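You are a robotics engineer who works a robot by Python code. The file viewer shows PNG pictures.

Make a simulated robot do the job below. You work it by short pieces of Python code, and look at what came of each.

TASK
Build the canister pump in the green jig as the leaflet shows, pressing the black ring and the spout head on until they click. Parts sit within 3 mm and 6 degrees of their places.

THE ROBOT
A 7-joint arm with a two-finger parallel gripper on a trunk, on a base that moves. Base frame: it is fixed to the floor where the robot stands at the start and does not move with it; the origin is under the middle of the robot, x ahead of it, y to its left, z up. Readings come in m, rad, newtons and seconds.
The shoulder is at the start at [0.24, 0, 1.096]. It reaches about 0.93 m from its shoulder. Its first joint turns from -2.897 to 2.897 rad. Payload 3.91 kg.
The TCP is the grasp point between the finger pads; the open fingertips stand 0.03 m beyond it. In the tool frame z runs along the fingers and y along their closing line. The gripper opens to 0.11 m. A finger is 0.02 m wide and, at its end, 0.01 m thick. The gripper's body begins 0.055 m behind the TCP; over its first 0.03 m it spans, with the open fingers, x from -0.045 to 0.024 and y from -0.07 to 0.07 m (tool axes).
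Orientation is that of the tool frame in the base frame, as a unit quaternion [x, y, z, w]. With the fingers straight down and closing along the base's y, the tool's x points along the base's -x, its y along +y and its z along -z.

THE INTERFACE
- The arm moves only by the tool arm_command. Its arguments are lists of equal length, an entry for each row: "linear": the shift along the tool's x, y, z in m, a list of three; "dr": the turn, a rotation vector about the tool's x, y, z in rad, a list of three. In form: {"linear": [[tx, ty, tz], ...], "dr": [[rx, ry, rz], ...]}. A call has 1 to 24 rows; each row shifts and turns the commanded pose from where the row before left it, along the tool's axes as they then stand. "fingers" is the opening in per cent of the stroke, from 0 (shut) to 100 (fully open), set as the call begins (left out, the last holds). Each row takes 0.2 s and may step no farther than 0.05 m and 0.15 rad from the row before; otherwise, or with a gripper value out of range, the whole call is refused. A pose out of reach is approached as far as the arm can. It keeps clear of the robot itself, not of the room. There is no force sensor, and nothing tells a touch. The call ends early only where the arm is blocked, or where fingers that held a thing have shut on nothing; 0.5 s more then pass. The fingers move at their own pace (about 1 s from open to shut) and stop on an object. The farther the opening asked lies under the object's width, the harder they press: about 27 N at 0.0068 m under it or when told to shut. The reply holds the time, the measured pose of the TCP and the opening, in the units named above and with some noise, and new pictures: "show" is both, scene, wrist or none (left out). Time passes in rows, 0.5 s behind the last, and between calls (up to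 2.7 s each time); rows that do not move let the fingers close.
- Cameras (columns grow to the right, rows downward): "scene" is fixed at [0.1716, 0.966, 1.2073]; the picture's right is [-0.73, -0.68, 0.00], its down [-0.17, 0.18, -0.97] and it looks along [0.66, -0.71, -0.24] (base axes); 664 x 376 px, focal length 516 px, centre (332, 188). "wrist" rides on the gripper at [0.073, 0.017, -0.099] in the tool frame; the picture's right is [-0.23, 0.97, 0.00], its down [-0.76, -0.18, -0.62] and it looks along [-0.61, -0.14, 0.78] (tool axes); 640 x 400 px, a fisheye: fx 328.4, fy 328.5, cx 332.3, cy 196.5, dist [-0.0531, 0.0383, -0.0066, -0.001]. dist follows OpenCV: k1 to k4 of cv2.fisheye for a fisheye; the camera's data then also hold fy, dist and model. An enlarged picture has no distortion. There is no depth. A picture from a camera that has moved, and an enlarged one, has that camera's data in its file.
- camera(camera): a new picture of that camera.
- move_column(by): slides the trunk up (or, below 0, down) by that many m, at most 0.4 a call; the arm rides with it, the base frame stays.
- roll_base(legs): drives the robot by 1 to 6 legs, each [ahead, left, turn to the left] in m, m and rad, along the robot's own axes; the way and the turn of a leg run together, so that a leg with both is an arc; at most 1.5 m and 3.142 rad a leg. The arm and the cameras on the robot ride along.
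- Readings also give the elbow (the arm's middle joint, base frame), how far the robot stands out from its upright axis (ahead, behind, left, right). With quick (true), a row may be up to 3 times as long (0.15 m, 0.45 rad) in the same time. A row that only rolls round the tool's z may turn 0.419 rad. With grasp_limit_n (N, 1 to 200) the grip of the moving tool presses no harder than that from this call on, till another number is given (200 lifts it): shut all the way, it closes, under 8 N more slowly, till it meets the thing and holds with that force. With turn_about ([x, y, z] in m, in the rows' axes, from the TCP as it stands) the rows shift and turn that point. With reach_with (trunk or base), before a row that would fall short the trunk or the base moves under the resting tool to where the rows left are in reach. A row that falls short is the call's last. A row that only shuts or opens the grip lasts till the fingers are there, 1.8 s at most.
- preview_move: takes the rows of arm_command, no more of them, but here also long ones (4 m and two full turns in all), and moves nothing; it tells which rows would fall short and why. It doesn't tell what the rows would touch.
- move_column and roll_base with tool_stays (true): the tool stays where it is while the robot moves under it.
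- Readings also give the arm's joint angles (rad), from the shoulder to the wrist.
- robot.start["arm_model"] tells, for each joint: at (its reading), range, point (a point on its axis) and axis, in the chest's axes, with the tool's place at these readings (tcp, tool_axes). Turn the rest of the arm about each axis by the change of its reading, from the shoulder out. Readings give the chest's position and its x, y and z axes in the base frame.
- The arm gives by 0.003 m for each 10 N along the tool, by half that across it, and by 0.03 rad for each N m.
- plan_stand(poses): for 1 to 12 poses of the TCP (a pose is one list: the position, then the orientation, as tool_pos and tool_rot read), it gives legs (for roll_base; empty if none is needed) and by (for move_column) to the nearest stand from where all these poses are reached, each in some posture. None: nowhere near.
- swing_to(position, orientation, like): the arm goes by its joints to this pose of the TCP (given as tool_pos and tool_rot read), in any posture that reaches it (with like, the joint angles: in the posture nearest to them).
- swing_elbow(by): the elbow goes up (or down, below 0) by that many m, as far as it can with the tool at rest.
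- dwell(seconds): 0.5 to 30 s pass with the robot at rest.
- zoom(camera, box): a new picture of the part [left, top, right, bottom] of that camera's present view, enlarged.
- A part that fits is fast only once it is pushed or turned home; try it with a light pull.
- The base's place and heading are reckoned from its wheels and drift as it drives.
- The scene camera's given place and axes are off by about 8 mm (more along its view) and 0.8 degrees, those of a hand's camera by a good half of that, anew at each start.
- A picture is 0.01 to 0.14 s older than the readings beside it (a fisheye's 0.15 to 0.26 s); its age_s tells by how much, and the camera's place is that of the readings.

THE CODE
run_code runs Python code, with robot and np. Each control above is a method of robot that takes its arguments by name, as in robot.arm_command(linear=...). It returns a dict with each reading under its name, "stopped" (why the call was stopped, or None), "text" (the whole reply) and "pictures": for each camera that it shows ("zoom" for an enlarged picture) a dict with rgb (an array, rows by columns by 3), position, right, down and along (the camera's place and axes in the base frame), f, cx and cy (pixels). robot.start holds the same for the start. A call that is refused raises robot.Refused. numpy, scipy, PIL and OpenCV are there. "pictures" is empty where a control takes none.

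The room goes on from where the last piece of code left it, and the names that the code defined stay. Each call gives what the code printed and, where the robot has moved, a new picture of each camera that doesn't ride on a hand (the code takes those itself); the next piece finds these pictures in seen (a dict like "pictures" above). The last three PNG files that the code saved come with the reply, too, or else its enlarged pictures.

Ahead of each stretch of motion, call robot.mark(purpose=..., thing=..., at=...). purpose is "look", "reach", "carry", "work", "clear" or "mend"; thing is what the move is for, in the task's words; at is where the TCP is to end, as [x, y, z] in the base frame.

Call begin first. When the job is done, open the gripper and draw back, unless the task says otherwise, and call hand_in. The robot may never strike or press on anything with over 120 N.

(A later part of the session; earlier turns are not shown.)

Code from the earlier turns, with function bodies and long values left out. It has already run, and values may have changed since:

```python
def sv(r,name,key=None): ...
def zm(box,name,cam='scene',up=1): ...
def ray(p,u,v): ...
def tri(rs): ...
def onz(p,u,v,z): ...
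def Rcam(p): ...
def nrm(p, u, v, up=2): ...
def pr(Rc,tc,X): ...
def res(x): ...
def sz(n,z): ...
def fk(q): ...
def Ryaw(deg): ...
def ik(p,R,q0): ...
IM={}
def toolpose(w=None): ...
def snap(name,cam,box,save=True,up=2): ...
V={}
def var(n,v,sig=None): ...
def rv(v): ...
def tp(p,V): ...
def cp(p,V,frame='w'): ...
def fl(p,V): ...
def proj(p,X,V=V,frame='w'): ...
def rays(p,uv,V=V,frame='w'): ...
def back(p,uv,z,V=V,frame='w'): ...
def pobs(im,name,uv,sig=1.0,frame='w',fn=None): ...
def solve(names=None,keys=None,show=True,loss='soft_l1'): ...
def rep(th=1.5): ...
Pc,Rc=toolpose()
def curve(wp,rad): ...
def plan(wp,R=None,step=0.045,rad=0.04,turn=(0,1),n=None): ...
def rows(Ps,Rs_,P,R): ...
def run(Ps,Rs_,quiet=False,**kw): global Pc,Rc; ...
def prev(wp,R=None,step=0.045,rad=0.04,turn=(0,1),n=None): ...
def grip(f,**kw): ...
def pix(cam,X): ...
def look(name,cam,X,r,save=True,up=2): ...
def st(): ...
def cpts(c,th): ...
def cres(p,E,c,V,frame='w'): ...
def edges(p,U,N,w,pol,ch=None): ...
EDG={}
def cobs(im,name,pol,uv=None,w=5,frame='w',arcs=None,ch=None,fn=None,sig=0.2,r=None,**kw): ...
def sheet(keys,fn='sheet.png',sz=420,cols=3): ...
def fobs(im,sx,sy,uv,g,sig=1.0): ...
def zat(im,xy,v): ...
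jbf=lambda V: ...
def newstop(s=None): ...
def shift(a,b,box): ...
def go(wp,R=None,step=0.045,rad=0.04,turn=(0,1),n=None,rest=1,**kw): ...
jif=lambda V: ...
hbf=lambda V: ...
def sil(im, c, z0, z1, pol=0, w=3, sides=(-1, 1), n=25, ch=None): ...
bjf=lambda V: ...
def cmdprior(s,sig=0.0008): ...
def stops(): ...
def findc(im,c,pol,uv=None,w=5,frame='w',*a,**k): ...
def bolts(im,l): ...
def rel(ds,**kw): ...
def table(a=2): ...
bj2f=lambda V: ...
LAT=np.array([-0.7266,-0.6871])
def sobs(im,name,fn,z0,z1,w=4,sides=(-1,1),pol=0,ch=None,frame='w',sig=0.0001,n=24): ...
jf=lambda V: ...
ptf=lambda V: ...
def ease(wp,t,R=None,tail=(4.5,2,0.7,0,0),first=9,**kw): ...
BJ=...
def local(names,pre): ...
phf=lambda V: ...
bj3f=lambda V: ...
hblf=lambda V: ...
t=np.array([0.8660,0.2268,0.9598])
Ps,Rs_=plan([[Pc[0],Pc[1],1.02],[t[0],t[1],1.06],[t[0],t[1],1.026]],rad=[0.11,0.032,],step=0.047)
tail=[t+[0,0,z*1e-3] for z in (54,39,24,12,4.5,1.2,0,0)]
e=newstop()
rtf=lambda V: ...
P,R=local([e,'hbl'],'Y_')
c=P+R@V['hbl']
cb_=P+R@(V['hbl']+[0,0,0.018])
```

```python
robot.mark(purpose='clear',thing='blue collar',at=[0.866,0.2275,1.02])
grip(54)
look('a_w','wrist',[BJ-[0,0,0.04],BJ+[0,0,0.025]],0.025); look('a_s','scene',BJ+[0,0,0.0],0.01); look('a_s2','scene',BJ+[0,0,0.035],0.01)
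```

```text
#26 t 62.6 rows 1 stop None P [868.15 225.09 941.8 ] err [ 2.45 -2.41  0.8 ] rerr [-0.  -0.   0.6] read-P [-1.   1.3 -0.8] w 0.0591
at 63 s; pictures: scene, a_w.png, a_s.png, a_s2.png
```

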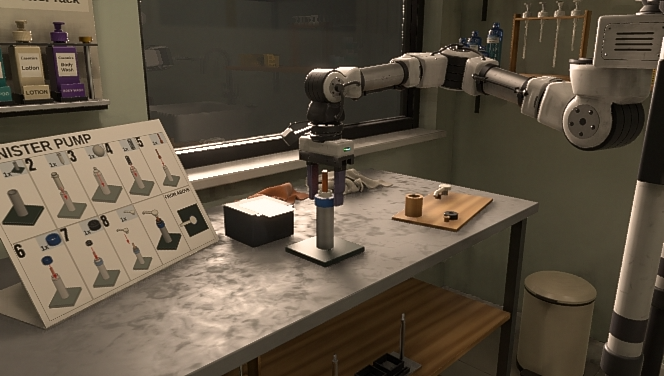

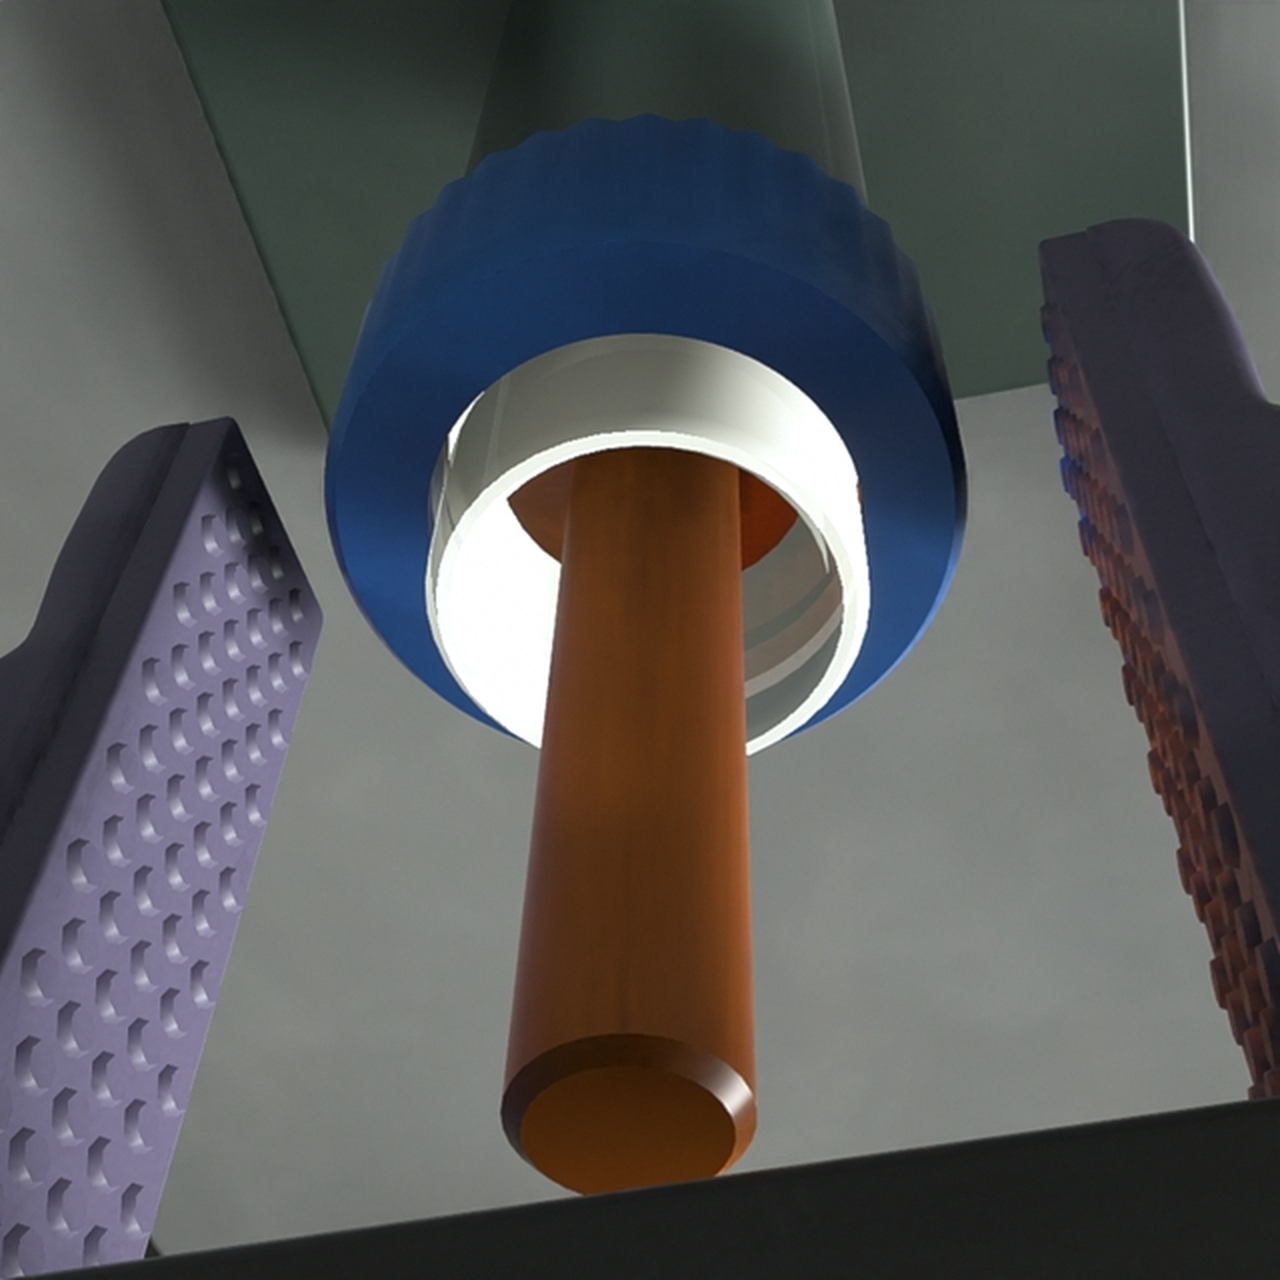

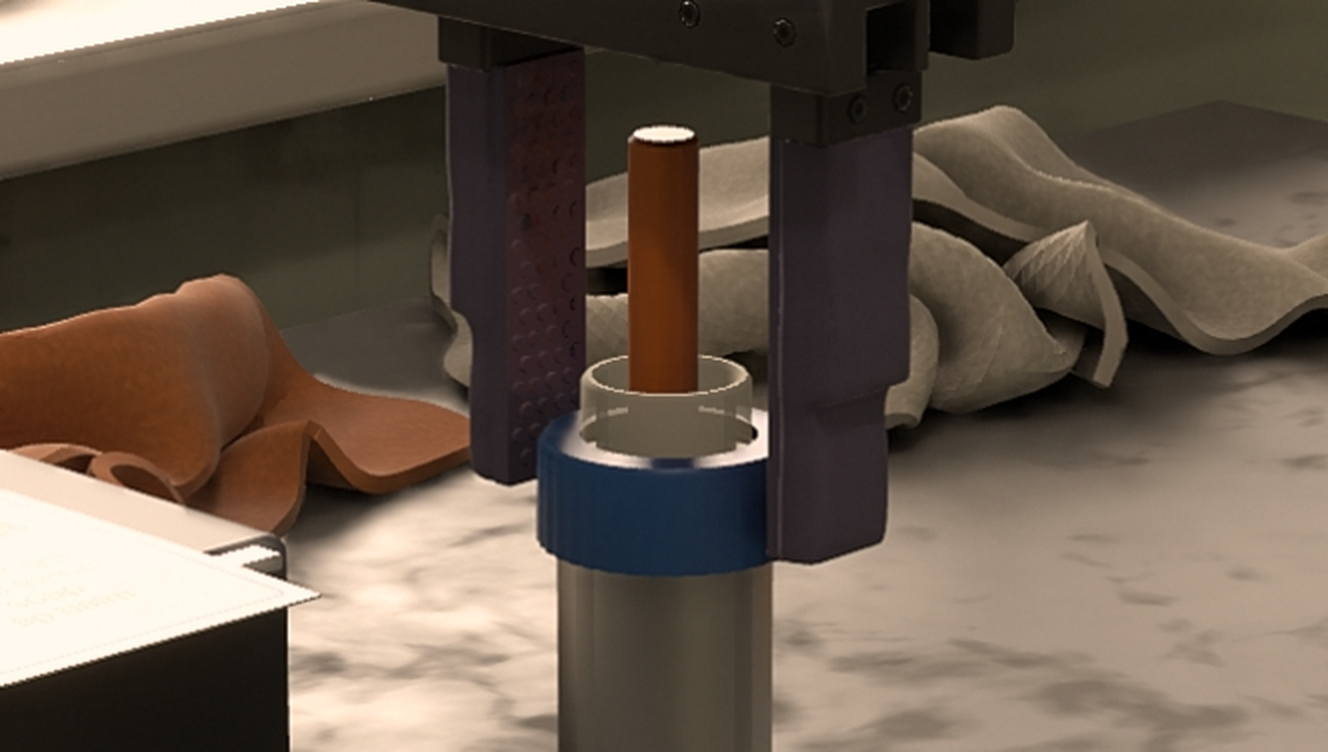

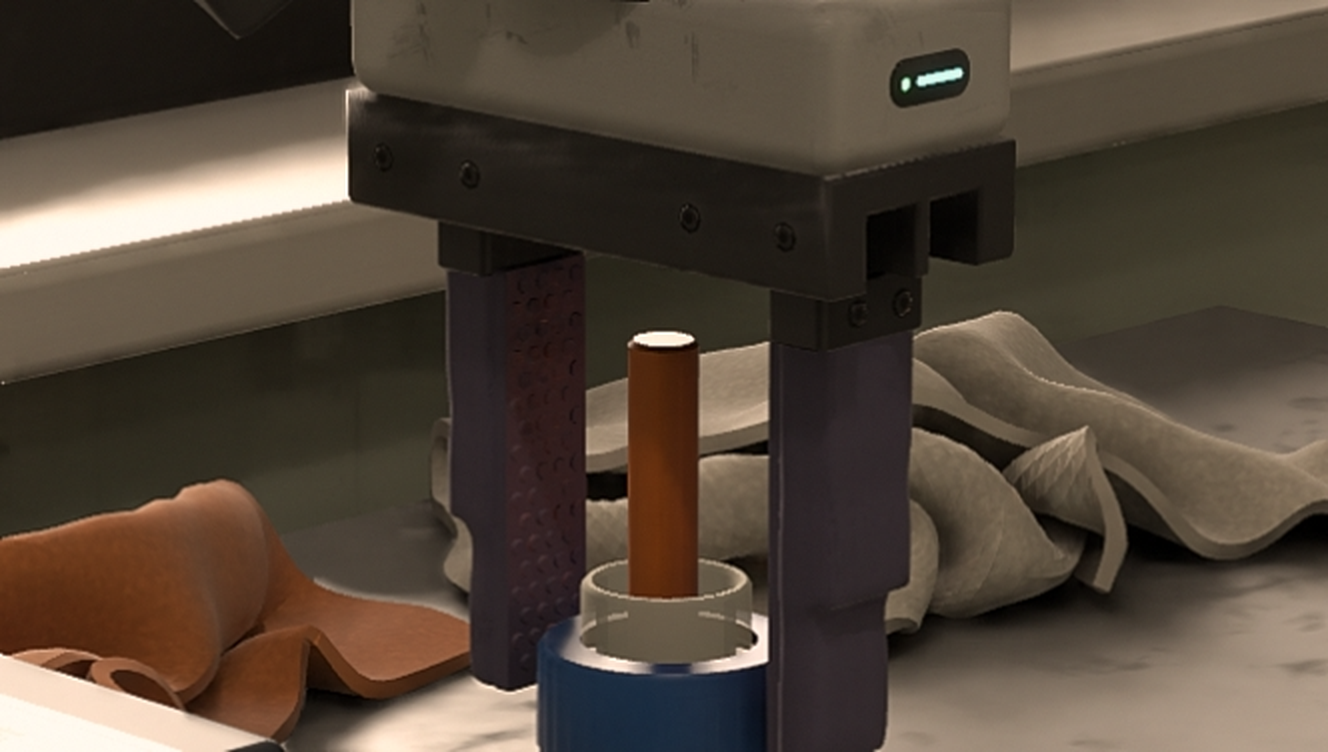

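```python
e=newstop(); bolts('a_s2',[(382,157),(469,174),(689,217)])
sobs('a_w','jigs',jf,0.845,0.88,w=12)
var('bj4',V['bj3']+0.0006*LAT,[0.001,0.001]); bj4f=lambda V:np.r_[V['bj4'],V['bj'][2],V['body'][3]]
cobs('a_w','bj4',-1,(646,605),5,arcs=[(60,160)],fn=bj4f,sig=0.6,fixr=True)
sobs('a_s','neck',lambda V:np.r_[V['bj4'],0.01456],0.928,0.933)
var('rt2',V['rt']+np.r_[0.0006*LAT,0],[1,1,1]); rt2f=lambda V:np.r_[V['rt2'],V['pr'][0]]
cobs('a_w','rt2',0,(628,1134),4,fn=rt2f,sig=0.4,arcs=[(-40,225)]); pobs('a_s','rt2',(664,134),0.5)
sobs('a_s','rod',lambda V:np.r_[V['rt2'][:2],V['pr'][1]],0.962,0.975)
P,R=local([e,'bj4','rt2'],'a_')
print('collar top',zat('a_s',V['bj4'],435))
Bk=V['black'].copy(); t=np.array([Bk[0],Bk[1],0.8425])-[0.0006,-0.0015,0.0006]
wp=[[Pc[0],Pc[1],1.045],[t[0],t[1],0.95],t]
prev(wp,rad=[0.03,0.065])
robot.mark(purpose='reach',thing='black ring',at=t.round(4).tolist())
go(wp,rad=[0.03,0.065],rest=2)
look('b_w','wrist',Bk[:3]-[0,0,0.005],0.03); look('b_s','scene',Bk[:3]+[0,0,0.04],0.01); look('b_j','scene',BJ+[0,0,0.02],0.01)
```

```text
a_w jigs  side-1 n24 off -1.10 side1 n24 off -1.01
bj4 a_w n 25 / 25 rms 0.13 [868.43 225.93 935.38  13.79]
a_s neck  side-1 n18 off -0.15 side1 n21 off -0.00
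rt2 a_w n 64 / 67 rms 0.15 [868.54 225.73 977.35   5.09]
a_s rod  side-1 n23 off 0.07 side1 n19 off -0.03
cost 5.9
  e26 [-0.81  0.61 -0.71 -0.51  1.61 -0.11] +- [0.11 0.15 0.12 1.3  1.37 1.44]
  bj4 [867.89 226.97] +- [0.13 0.13]
  rt2 [868.12 227.49 977.54] +- [0.15 0.17 0.12]
tool [867.3388 225.6934 941.0953] fit-cmd [ 1.6388 -1.8066  0.0953] rot [-0.5468  1.5813  0.4899]
collar top 0.9246870878983444
16 every row is in reach
#27 t 66.4 rows 18 stop None P [ 779.82 -138.36  842.74] err [ 2.13 -3.15  0.84] rerr [-0.6 -0.3 -0.1] read-P [-0.2  1.2  1.2] w 0.0591
at 66 s; pictures: scene, b_w.png, b_s.png, b_j.png
```

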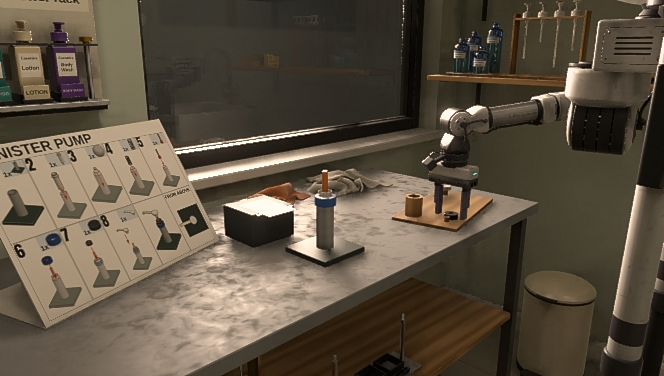

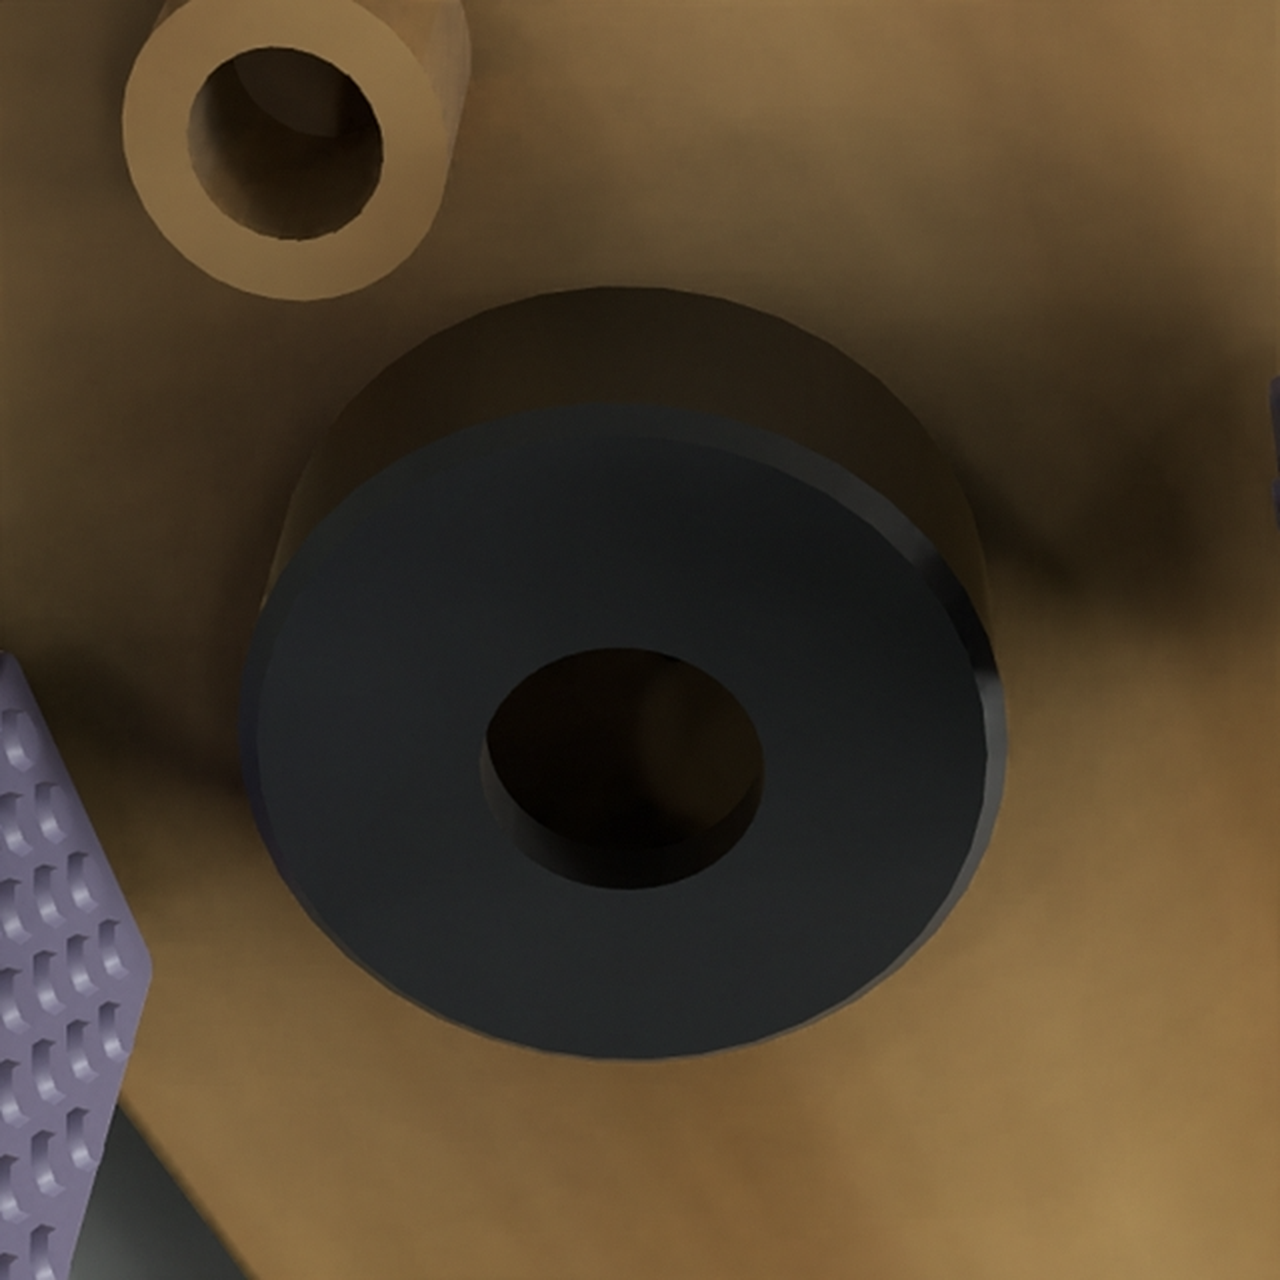

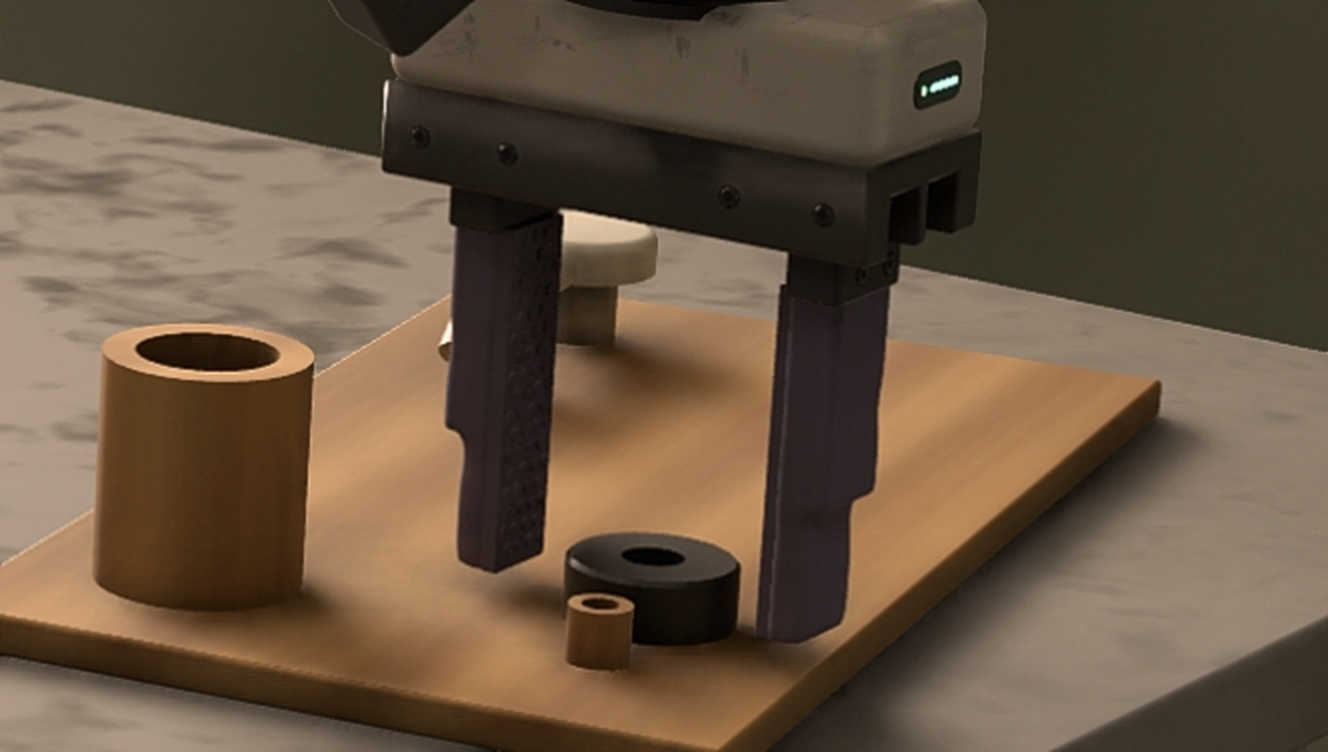

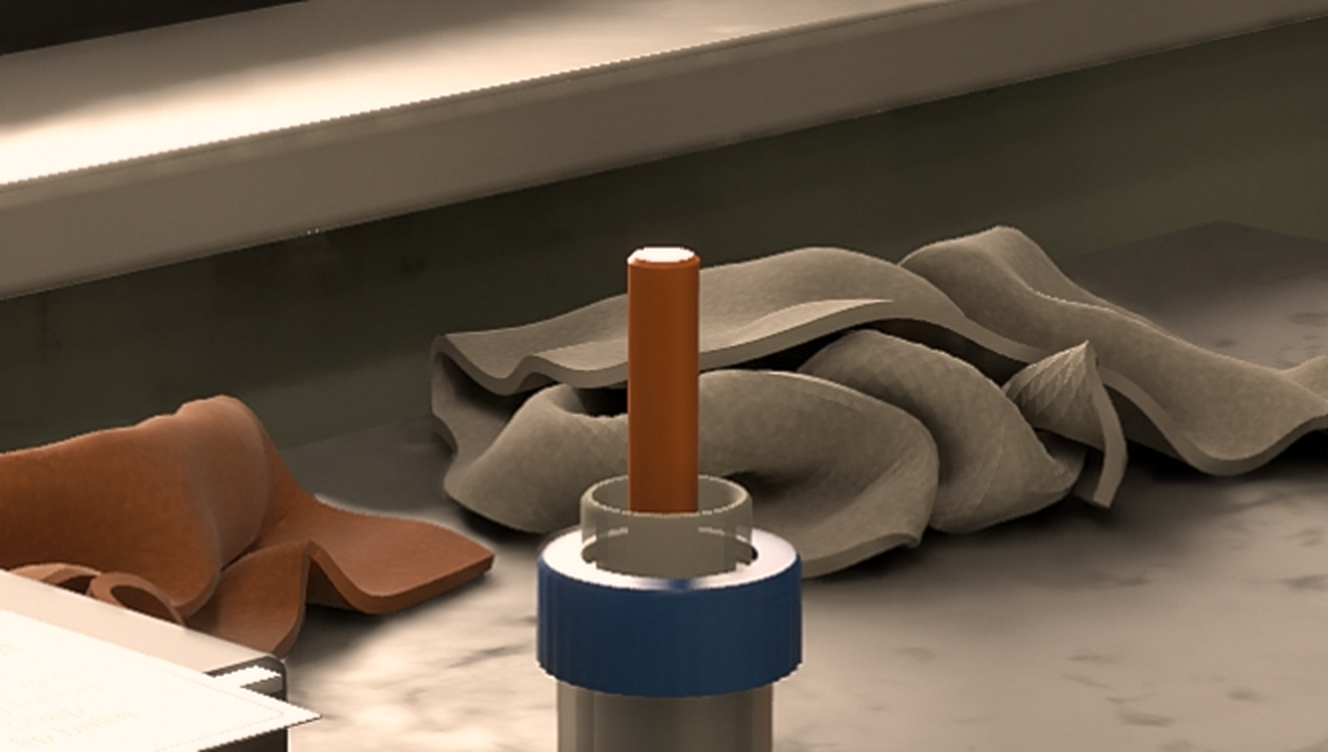

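```python
e=newstop(); bolts('b_s',[(419,136),(506,153),(729,196)])
cobs('b_w','black',1,(622,768),5,ch=[0,0,1],sig=0.3); cobs('b_w','tube',1,(286,143),5,sig=0.6)
P,R=local([e],'b_'); d=R.T@(Bk[:3]-P); print('black in tool',d*1e3)
for z in (0.002,0.0025,0.003,0.0035): print('lip',z,np.linalg.norm(back(IM['b_w'],np.array([625,849])/2,Bk[2]-z)[0,:2]-Bk[:2]))
print('outer',np.linalg.norm(back(IM['b_w'],np.array([[239,735],[1007,740]])/2,Bk[2]-0.001)[:,:2]-Bk[:2],axis=1))
for z in (0.809,0.8095,0.81): print('bottom',z,np.linalg.norm(back(IM['b_w'],np.array([630,286])/2,z)[0,:2]-Bk[:2]))
```

```text
black b_w n 77 / 90 rms 0.1 [ 778.37 -136.39  822.58    6.49]
tube b_w n 90 / 90 rms 0.22 [ 772.49 -105.77  821.02    3.9 ]
cost 15.3
  e27 [ 0.06  0.04  0.63  0.34  1.43 -1.26] +- [0.04 0.07 0.12 1.33 1.36 1.28]
  big ('b_w', 'black') 4.0
  big ('b_w', 'tube') 2.6
tool [ 779.8818 -138.3203  843.3643] fit-cmd [ 2.1889 -3.1076  1.4643] rot [-0.264   1.1205 -1.3602]
black in tool [ 1.6109 -1.5678 20.7901]
lip 0.002 0.005551960383582854
lip 0.0025 0.00588470486913892
lip 0.003 0.0062175020756542404
lip 0.0035 0.00655034396750002
outer [0.0177 0.0177]
bottom 0.809 0.017731809738875965
bottom 0.8095 0.01793891034990305
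bottom 0.81 0.018146029951929637
at 66 s; pictures: none, as the robot has not moved
```

```python
r=rel([[-1.5,1.5,-0.7]]*6,fingers=0,grasp_limit_n=200)
look('c_w','wrist',Bk[:3]-[0,0,0.005],0.03); look('c_s','scene',Bk[:3]+[0,0,0.04],0.01)
```

```text
#28 t 67.7 rows 6 stop None P [ 778.28 -136.63  842.05] err [ 2.08 -2.92  0.85] rerr [-0.5  0.7 -0.8] read-P [-0.7  0.2 -0.6] w 0.0344
at 68 s; pictures: scene, c_w.png, c_s.png
```

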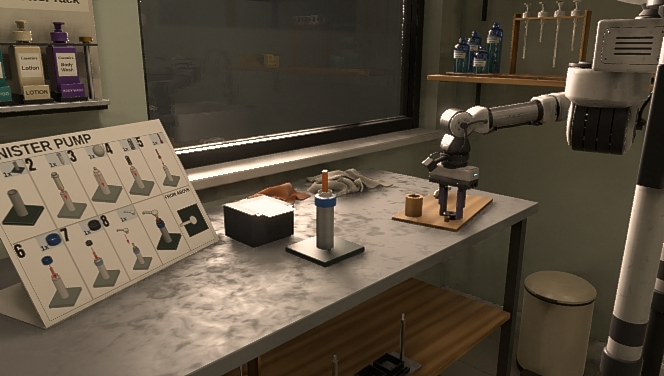

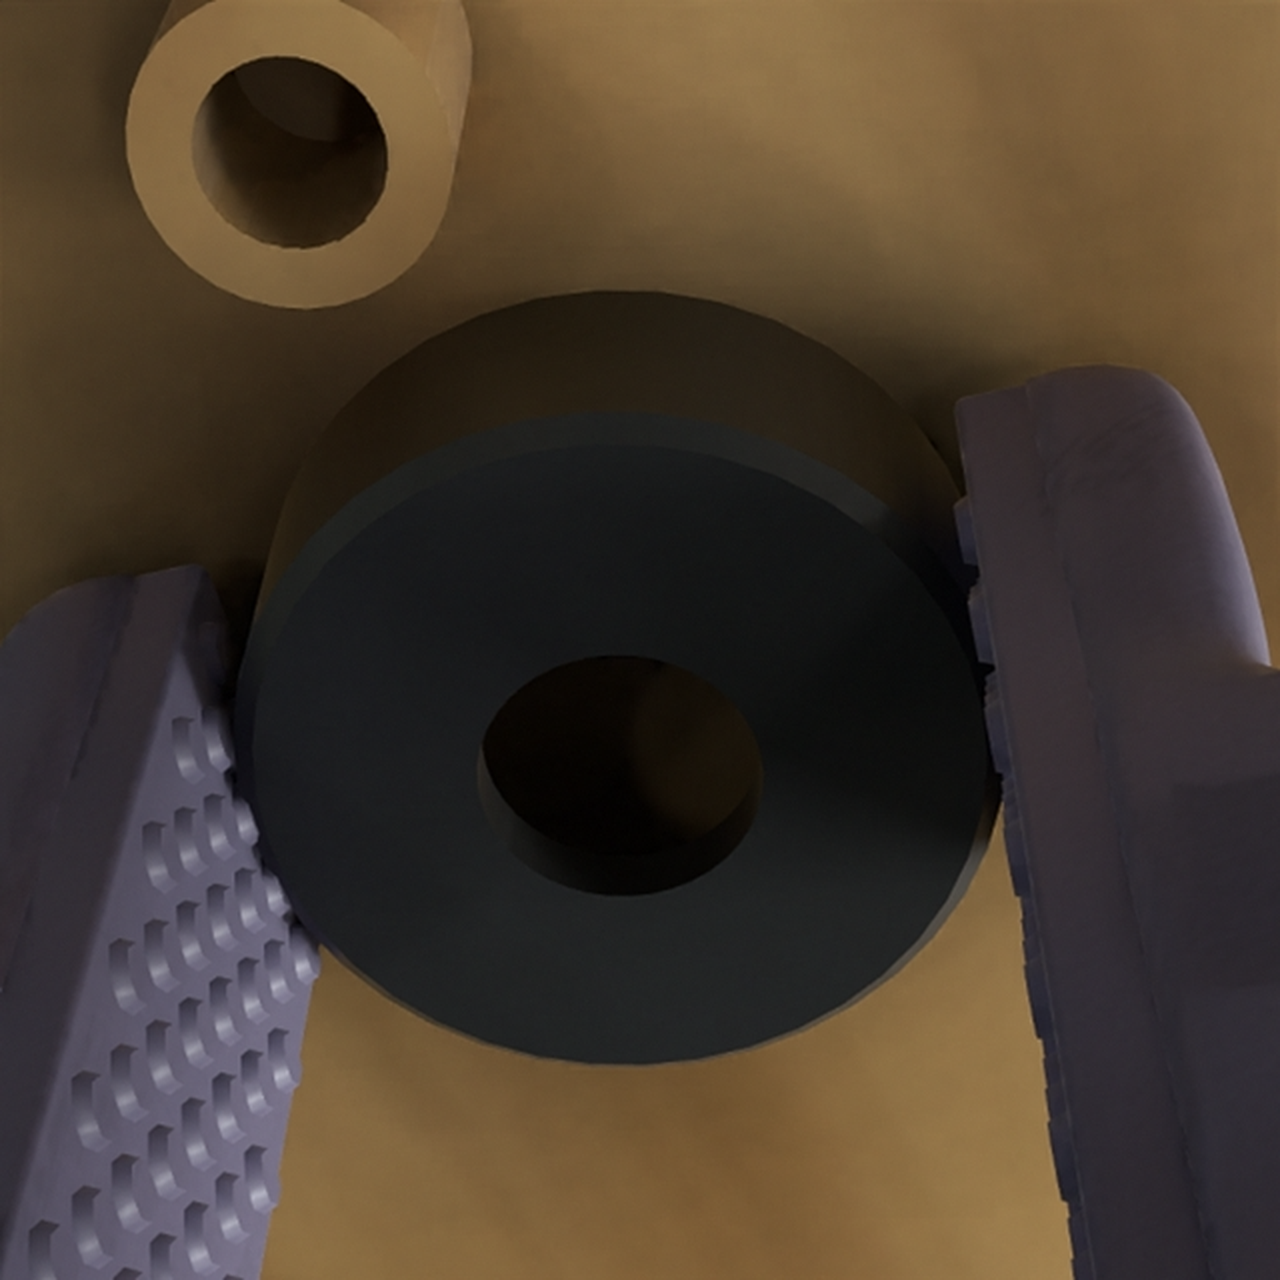

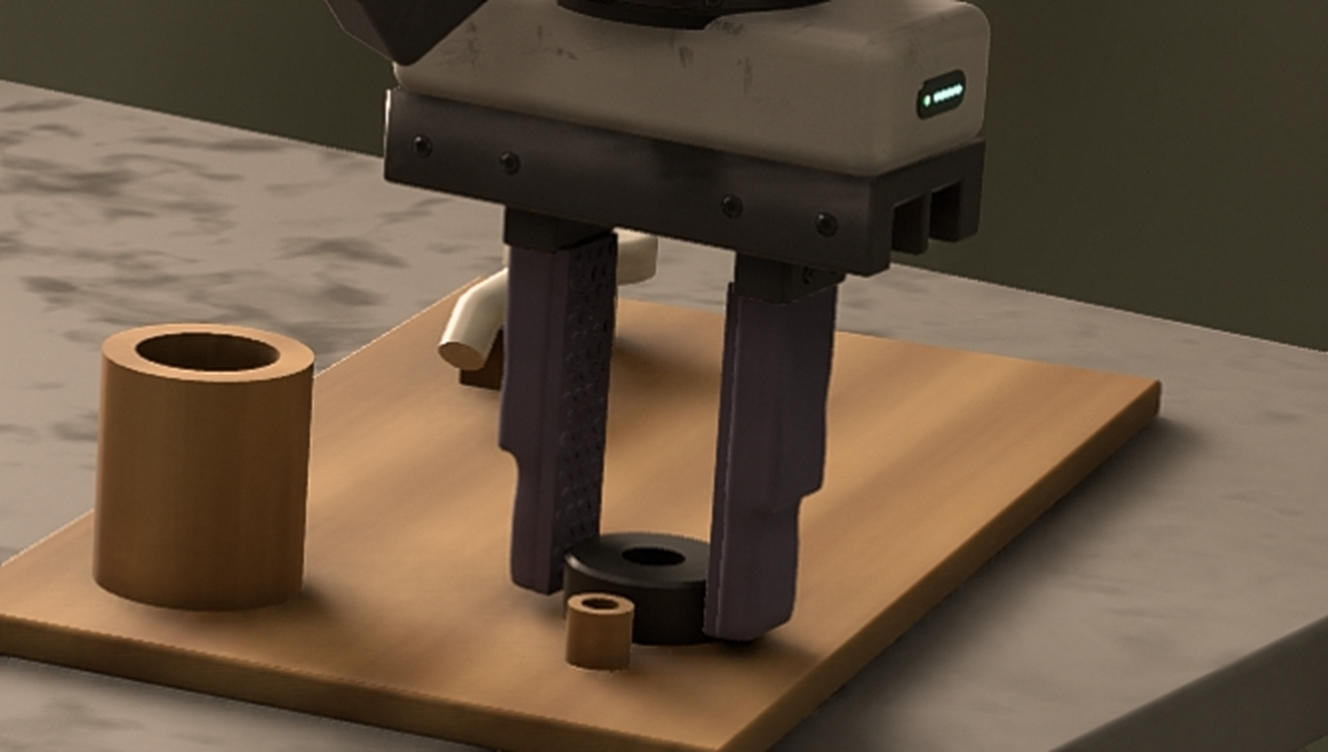

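```python
V['black'][3]=0.0065
e=newstop(); bolts('c_s',[(422,145),(509,162),(732,206)]); cobs('c_w','tube',1,(290,152),5,sig=0.6)
P,R=local([e],'c_'); d=R.T@(Bk[:3]-P); print('black in tool',d*1e3)
var('hk',d,[1,1,0.0002]); hkf=lambda V:np.r_[V['hk'],0.0065]
cobs('c_w','hk',1,(619,776),5,'t',ch=[0,0,1],fn=hkf,sig=0.3); solve(['hk'],[('c_w','hk')])
hk=V['hk'].copy(); RT=V['rt2'].copy()
t=np.array([RT[0]-hk[1],RT[1]-hk[0],RT[2]+0.006+hk[2]])-[0.0021,-0.0020,0.0006]; print(t)
robot.mark(purpose='carry',thing='black ring',at=[round(t[0],4),round(t[1],4),0.96])
Ps,Rs_=plan([[Pc[0],Pc[1],1.0],[t[0],t[1],1.058],[t[0],t[1],1.022]],rad=[0.11,0.036],step=0.047)
tail=[t+[0,0,z*1e-3] for z in (12,6,2.5,0.7,0,0)]
run(list(Ps)+tail,list(Rs_)+[Rc]*len(tail))
look('d_w','wrist',[BJ-[0,0,0.05],RT+[0,0,0.008]],0.02); look('d_s','scene',BJ+[0,0,0.02],0.01); look('d_s2','scene',BJ+[0,0,0.09],0.01)
```

```text
tube c_w n 90 / 90 rms 0.21 [ 772.57 -106.08  821.02    3.92]
cost 4.1
  e28 [-0.08  0.24  0.23 -0.06  0.14  0.06] +- [0.07 0.07 0.15 1.41 1.21 1.47]
  big ('c_w', 'tube') 2.6
tool [ 778.1938 -136.3898  842.2749] fit-cmd [ 2.001  -2.6772  1.0749] rot [-0.5342  0.8237 -0.6968]
black in tool [-0.3122  0.1155 19.6994]
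hk c_w n 64 / 90 rms 0.14 [-0.35  0.06 19.7   6.54]
cost 1.1
  hk [-0.26  0.08 19.56] +- [0.12 0.05 0.19]
[0.8659 0.2297 1.0025]
#29 t 72.0 rows 21 stop None P [ 867.04  227.7  1003.07] err [ 1.1  -2.05  0.58] rerr [-1.  -0.2  0.3] read-P [0.6 1.1 1. ] w 0.0344
at 72 s; pictures: scene, d_w.png, d_s.png, d_s2.png
```

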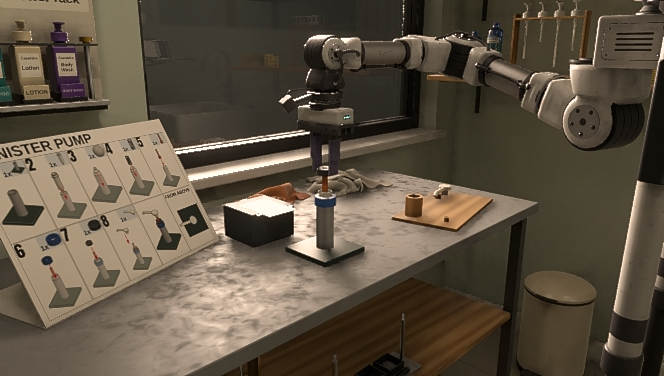

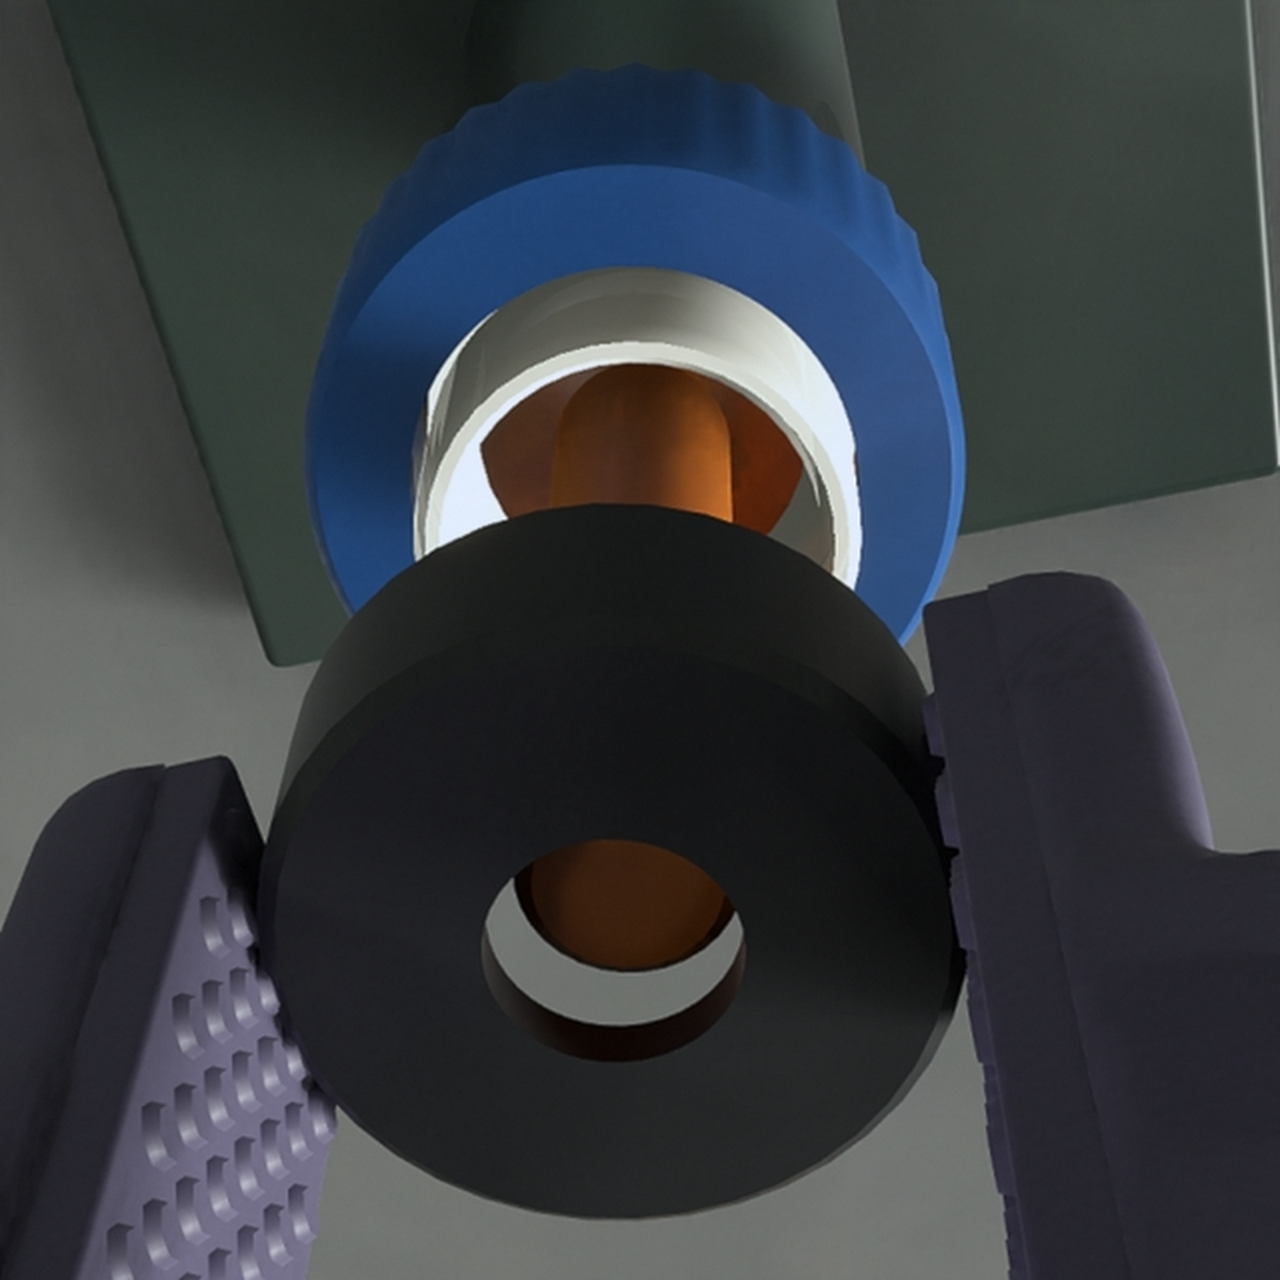

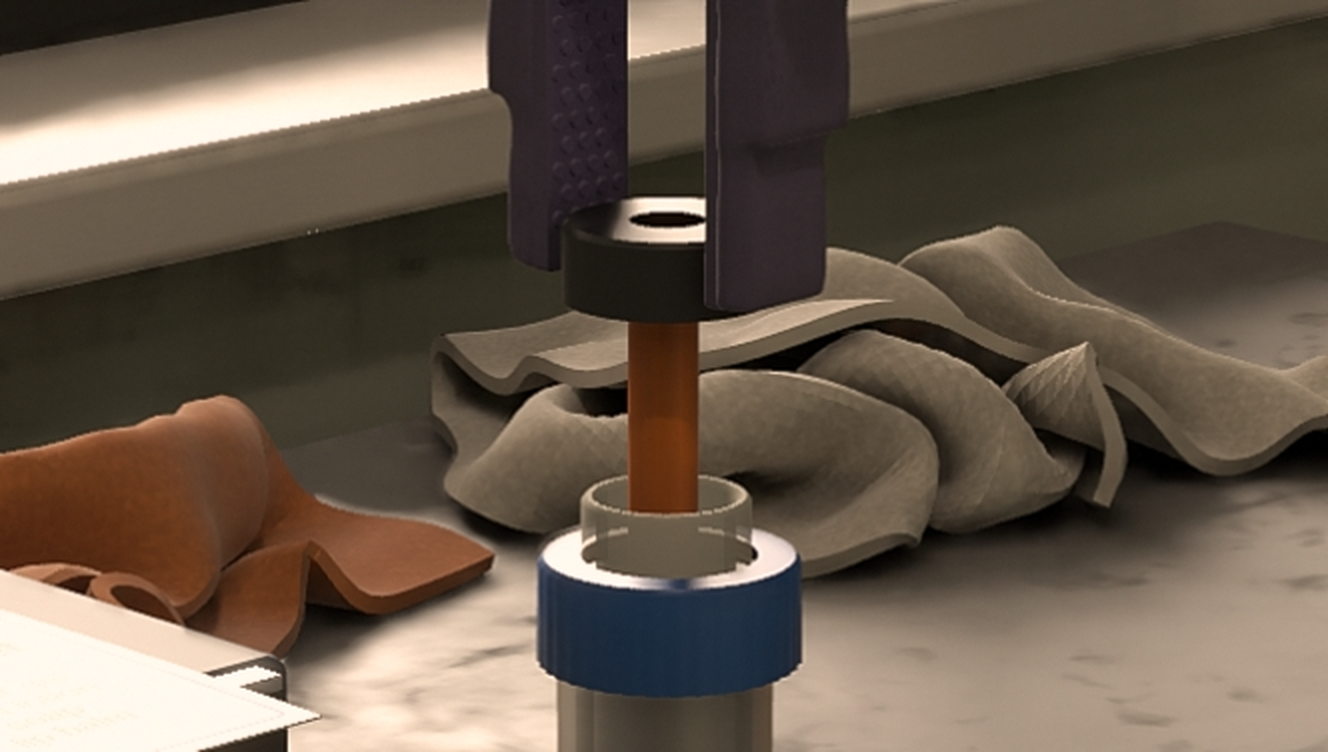

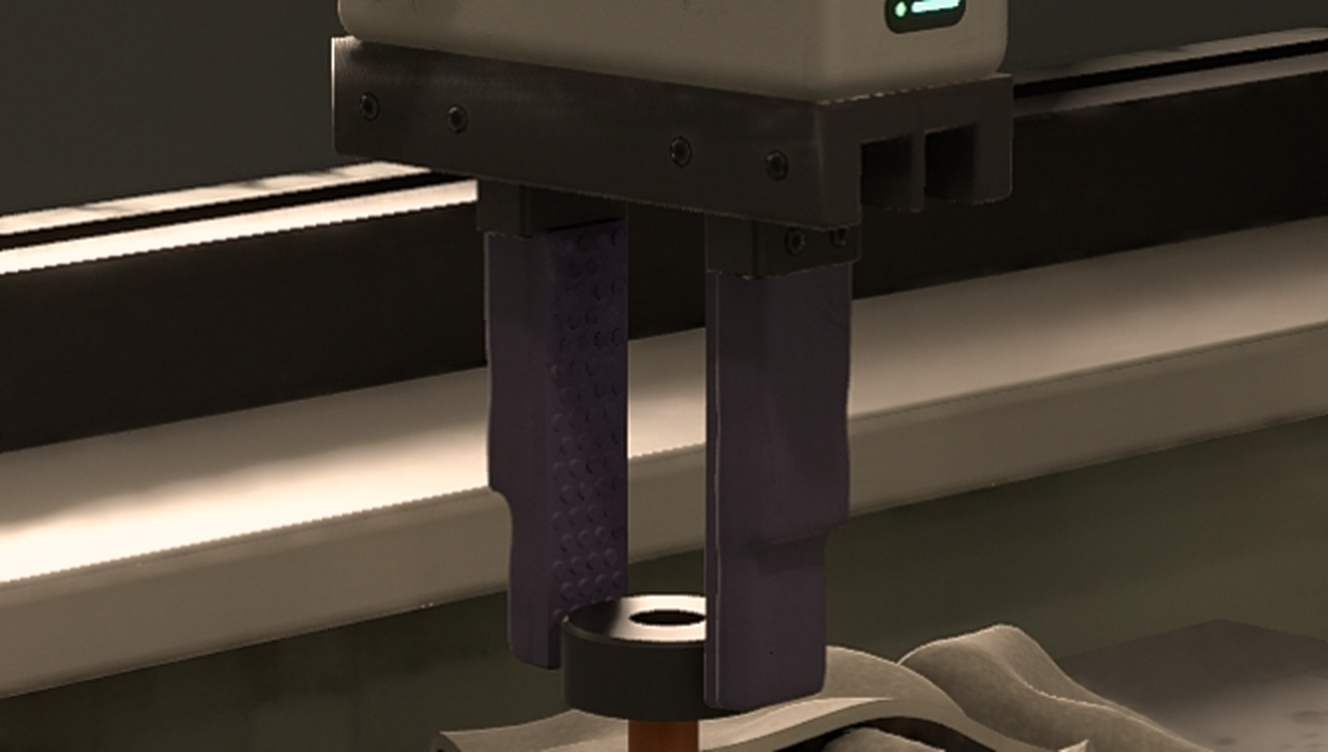

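```python
e=newstop(); bolts('d_s2',[(368,105),(457,118),(681,151)])
sobs('d_w','jigs',jf,0.85,0.885,w=10)
cobs('d_w','rt2',-1,(628,884),4,fn=rt2f,sig=0.5,arcs=[(170,350)],ch=[1,0,-1],fixr=True)
cobs('d_w','bj4',-1,(636,540),6,arcs=[(55,150)],fn=bj4f,sig=0.6,fixr=True)
cobs('d_w','hk',0,None,3,'t',fn=hkf,sig=0.3)
pobs('d_s','hk',(667.5,219),0.5,'t')
P,R=local([e,'hk'],'d_'); c=P+R@V['hk']; print('ring top - rod top',(c-RT)*1e3,'-neck',(c[:2]-V['bj4'])*1e3)
sheet([k for k in EDG if k[0].startswith('d_')],cols=4,sz=350)
```

```text
d_w jigs  side-1 n15 off 0.16 side1 few
rt2 d_w n 41 / 45 rms 0.26 [867.8  227.51 977.54   4.99]
bj4 d_w n 24 / 24 rms 0.2 [867.51 226.72 935.38  13.79]
hk d_w n 85 / 90 rms 0.16 [-0.32  0.08 19.56  6.55]
cost 7.0
  e29 [0.39 0.18 0.32 1.5  0.97 0.12] +- [0.06 0.08 0.1  1.08 0.75 1.44]
  hk [-0.37  0.06 19.65] +- [0.09 0.04 0.13]
tool [ 867.4256  227.88   1003.3928] fit-cmd [ 1.4857 -1.8669  0.8991] rot [0.4982 0.7985 0.4169]
ring top - rod top [-0.6506  0.0276  6.2098] -neck [-0.4166  0.5497]
at 72 s; pictures: sheet.png
```

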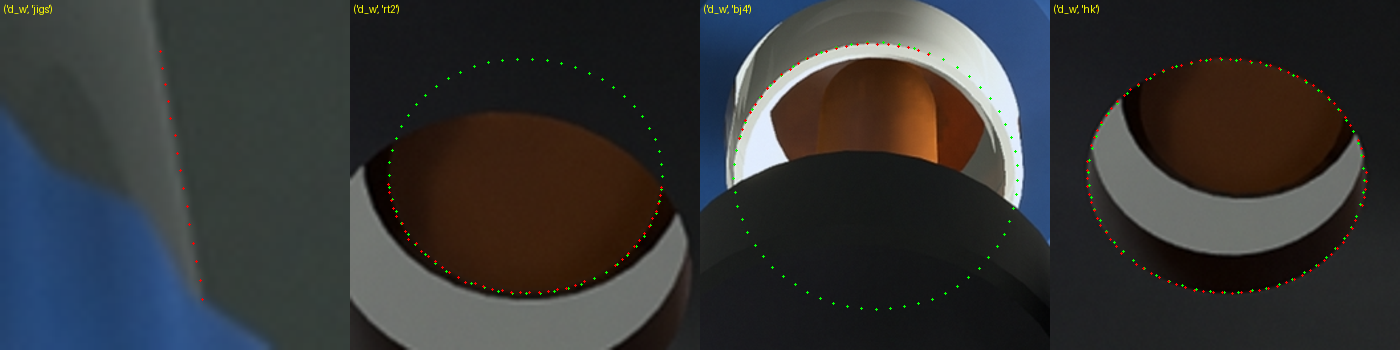

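```python
rel([[0.4,y,-z] for y,z in ((0,1),(0,2.5),(0,4.5),(0,8),(-0.1,14),(-0.2,21),(-0.3,27),(-0.3,31),(-0.3,33),(-0.3,33),(-0.3,33))])
look('f_w','wrist',[BJ-[0,0,0.05],RT-[0,0,0.005]],0.022); look('f_s','scene',BJ+[0,0,0.02],0.01); look('f_s2','scene',BJ+[0,0,0.06],0.01)
```

```text
#30 t 74.3 rows 11 stop None P [868.82 228.08 968.88] err [ 2.48 -1.37 -0.61] rerr [-1.2 -0.1  0.2] read-P [-1.2  0.3  1.7] w 0.0344
at 74 s; pictures: scene, f_w.png, f_s.png, f_s2.png
```

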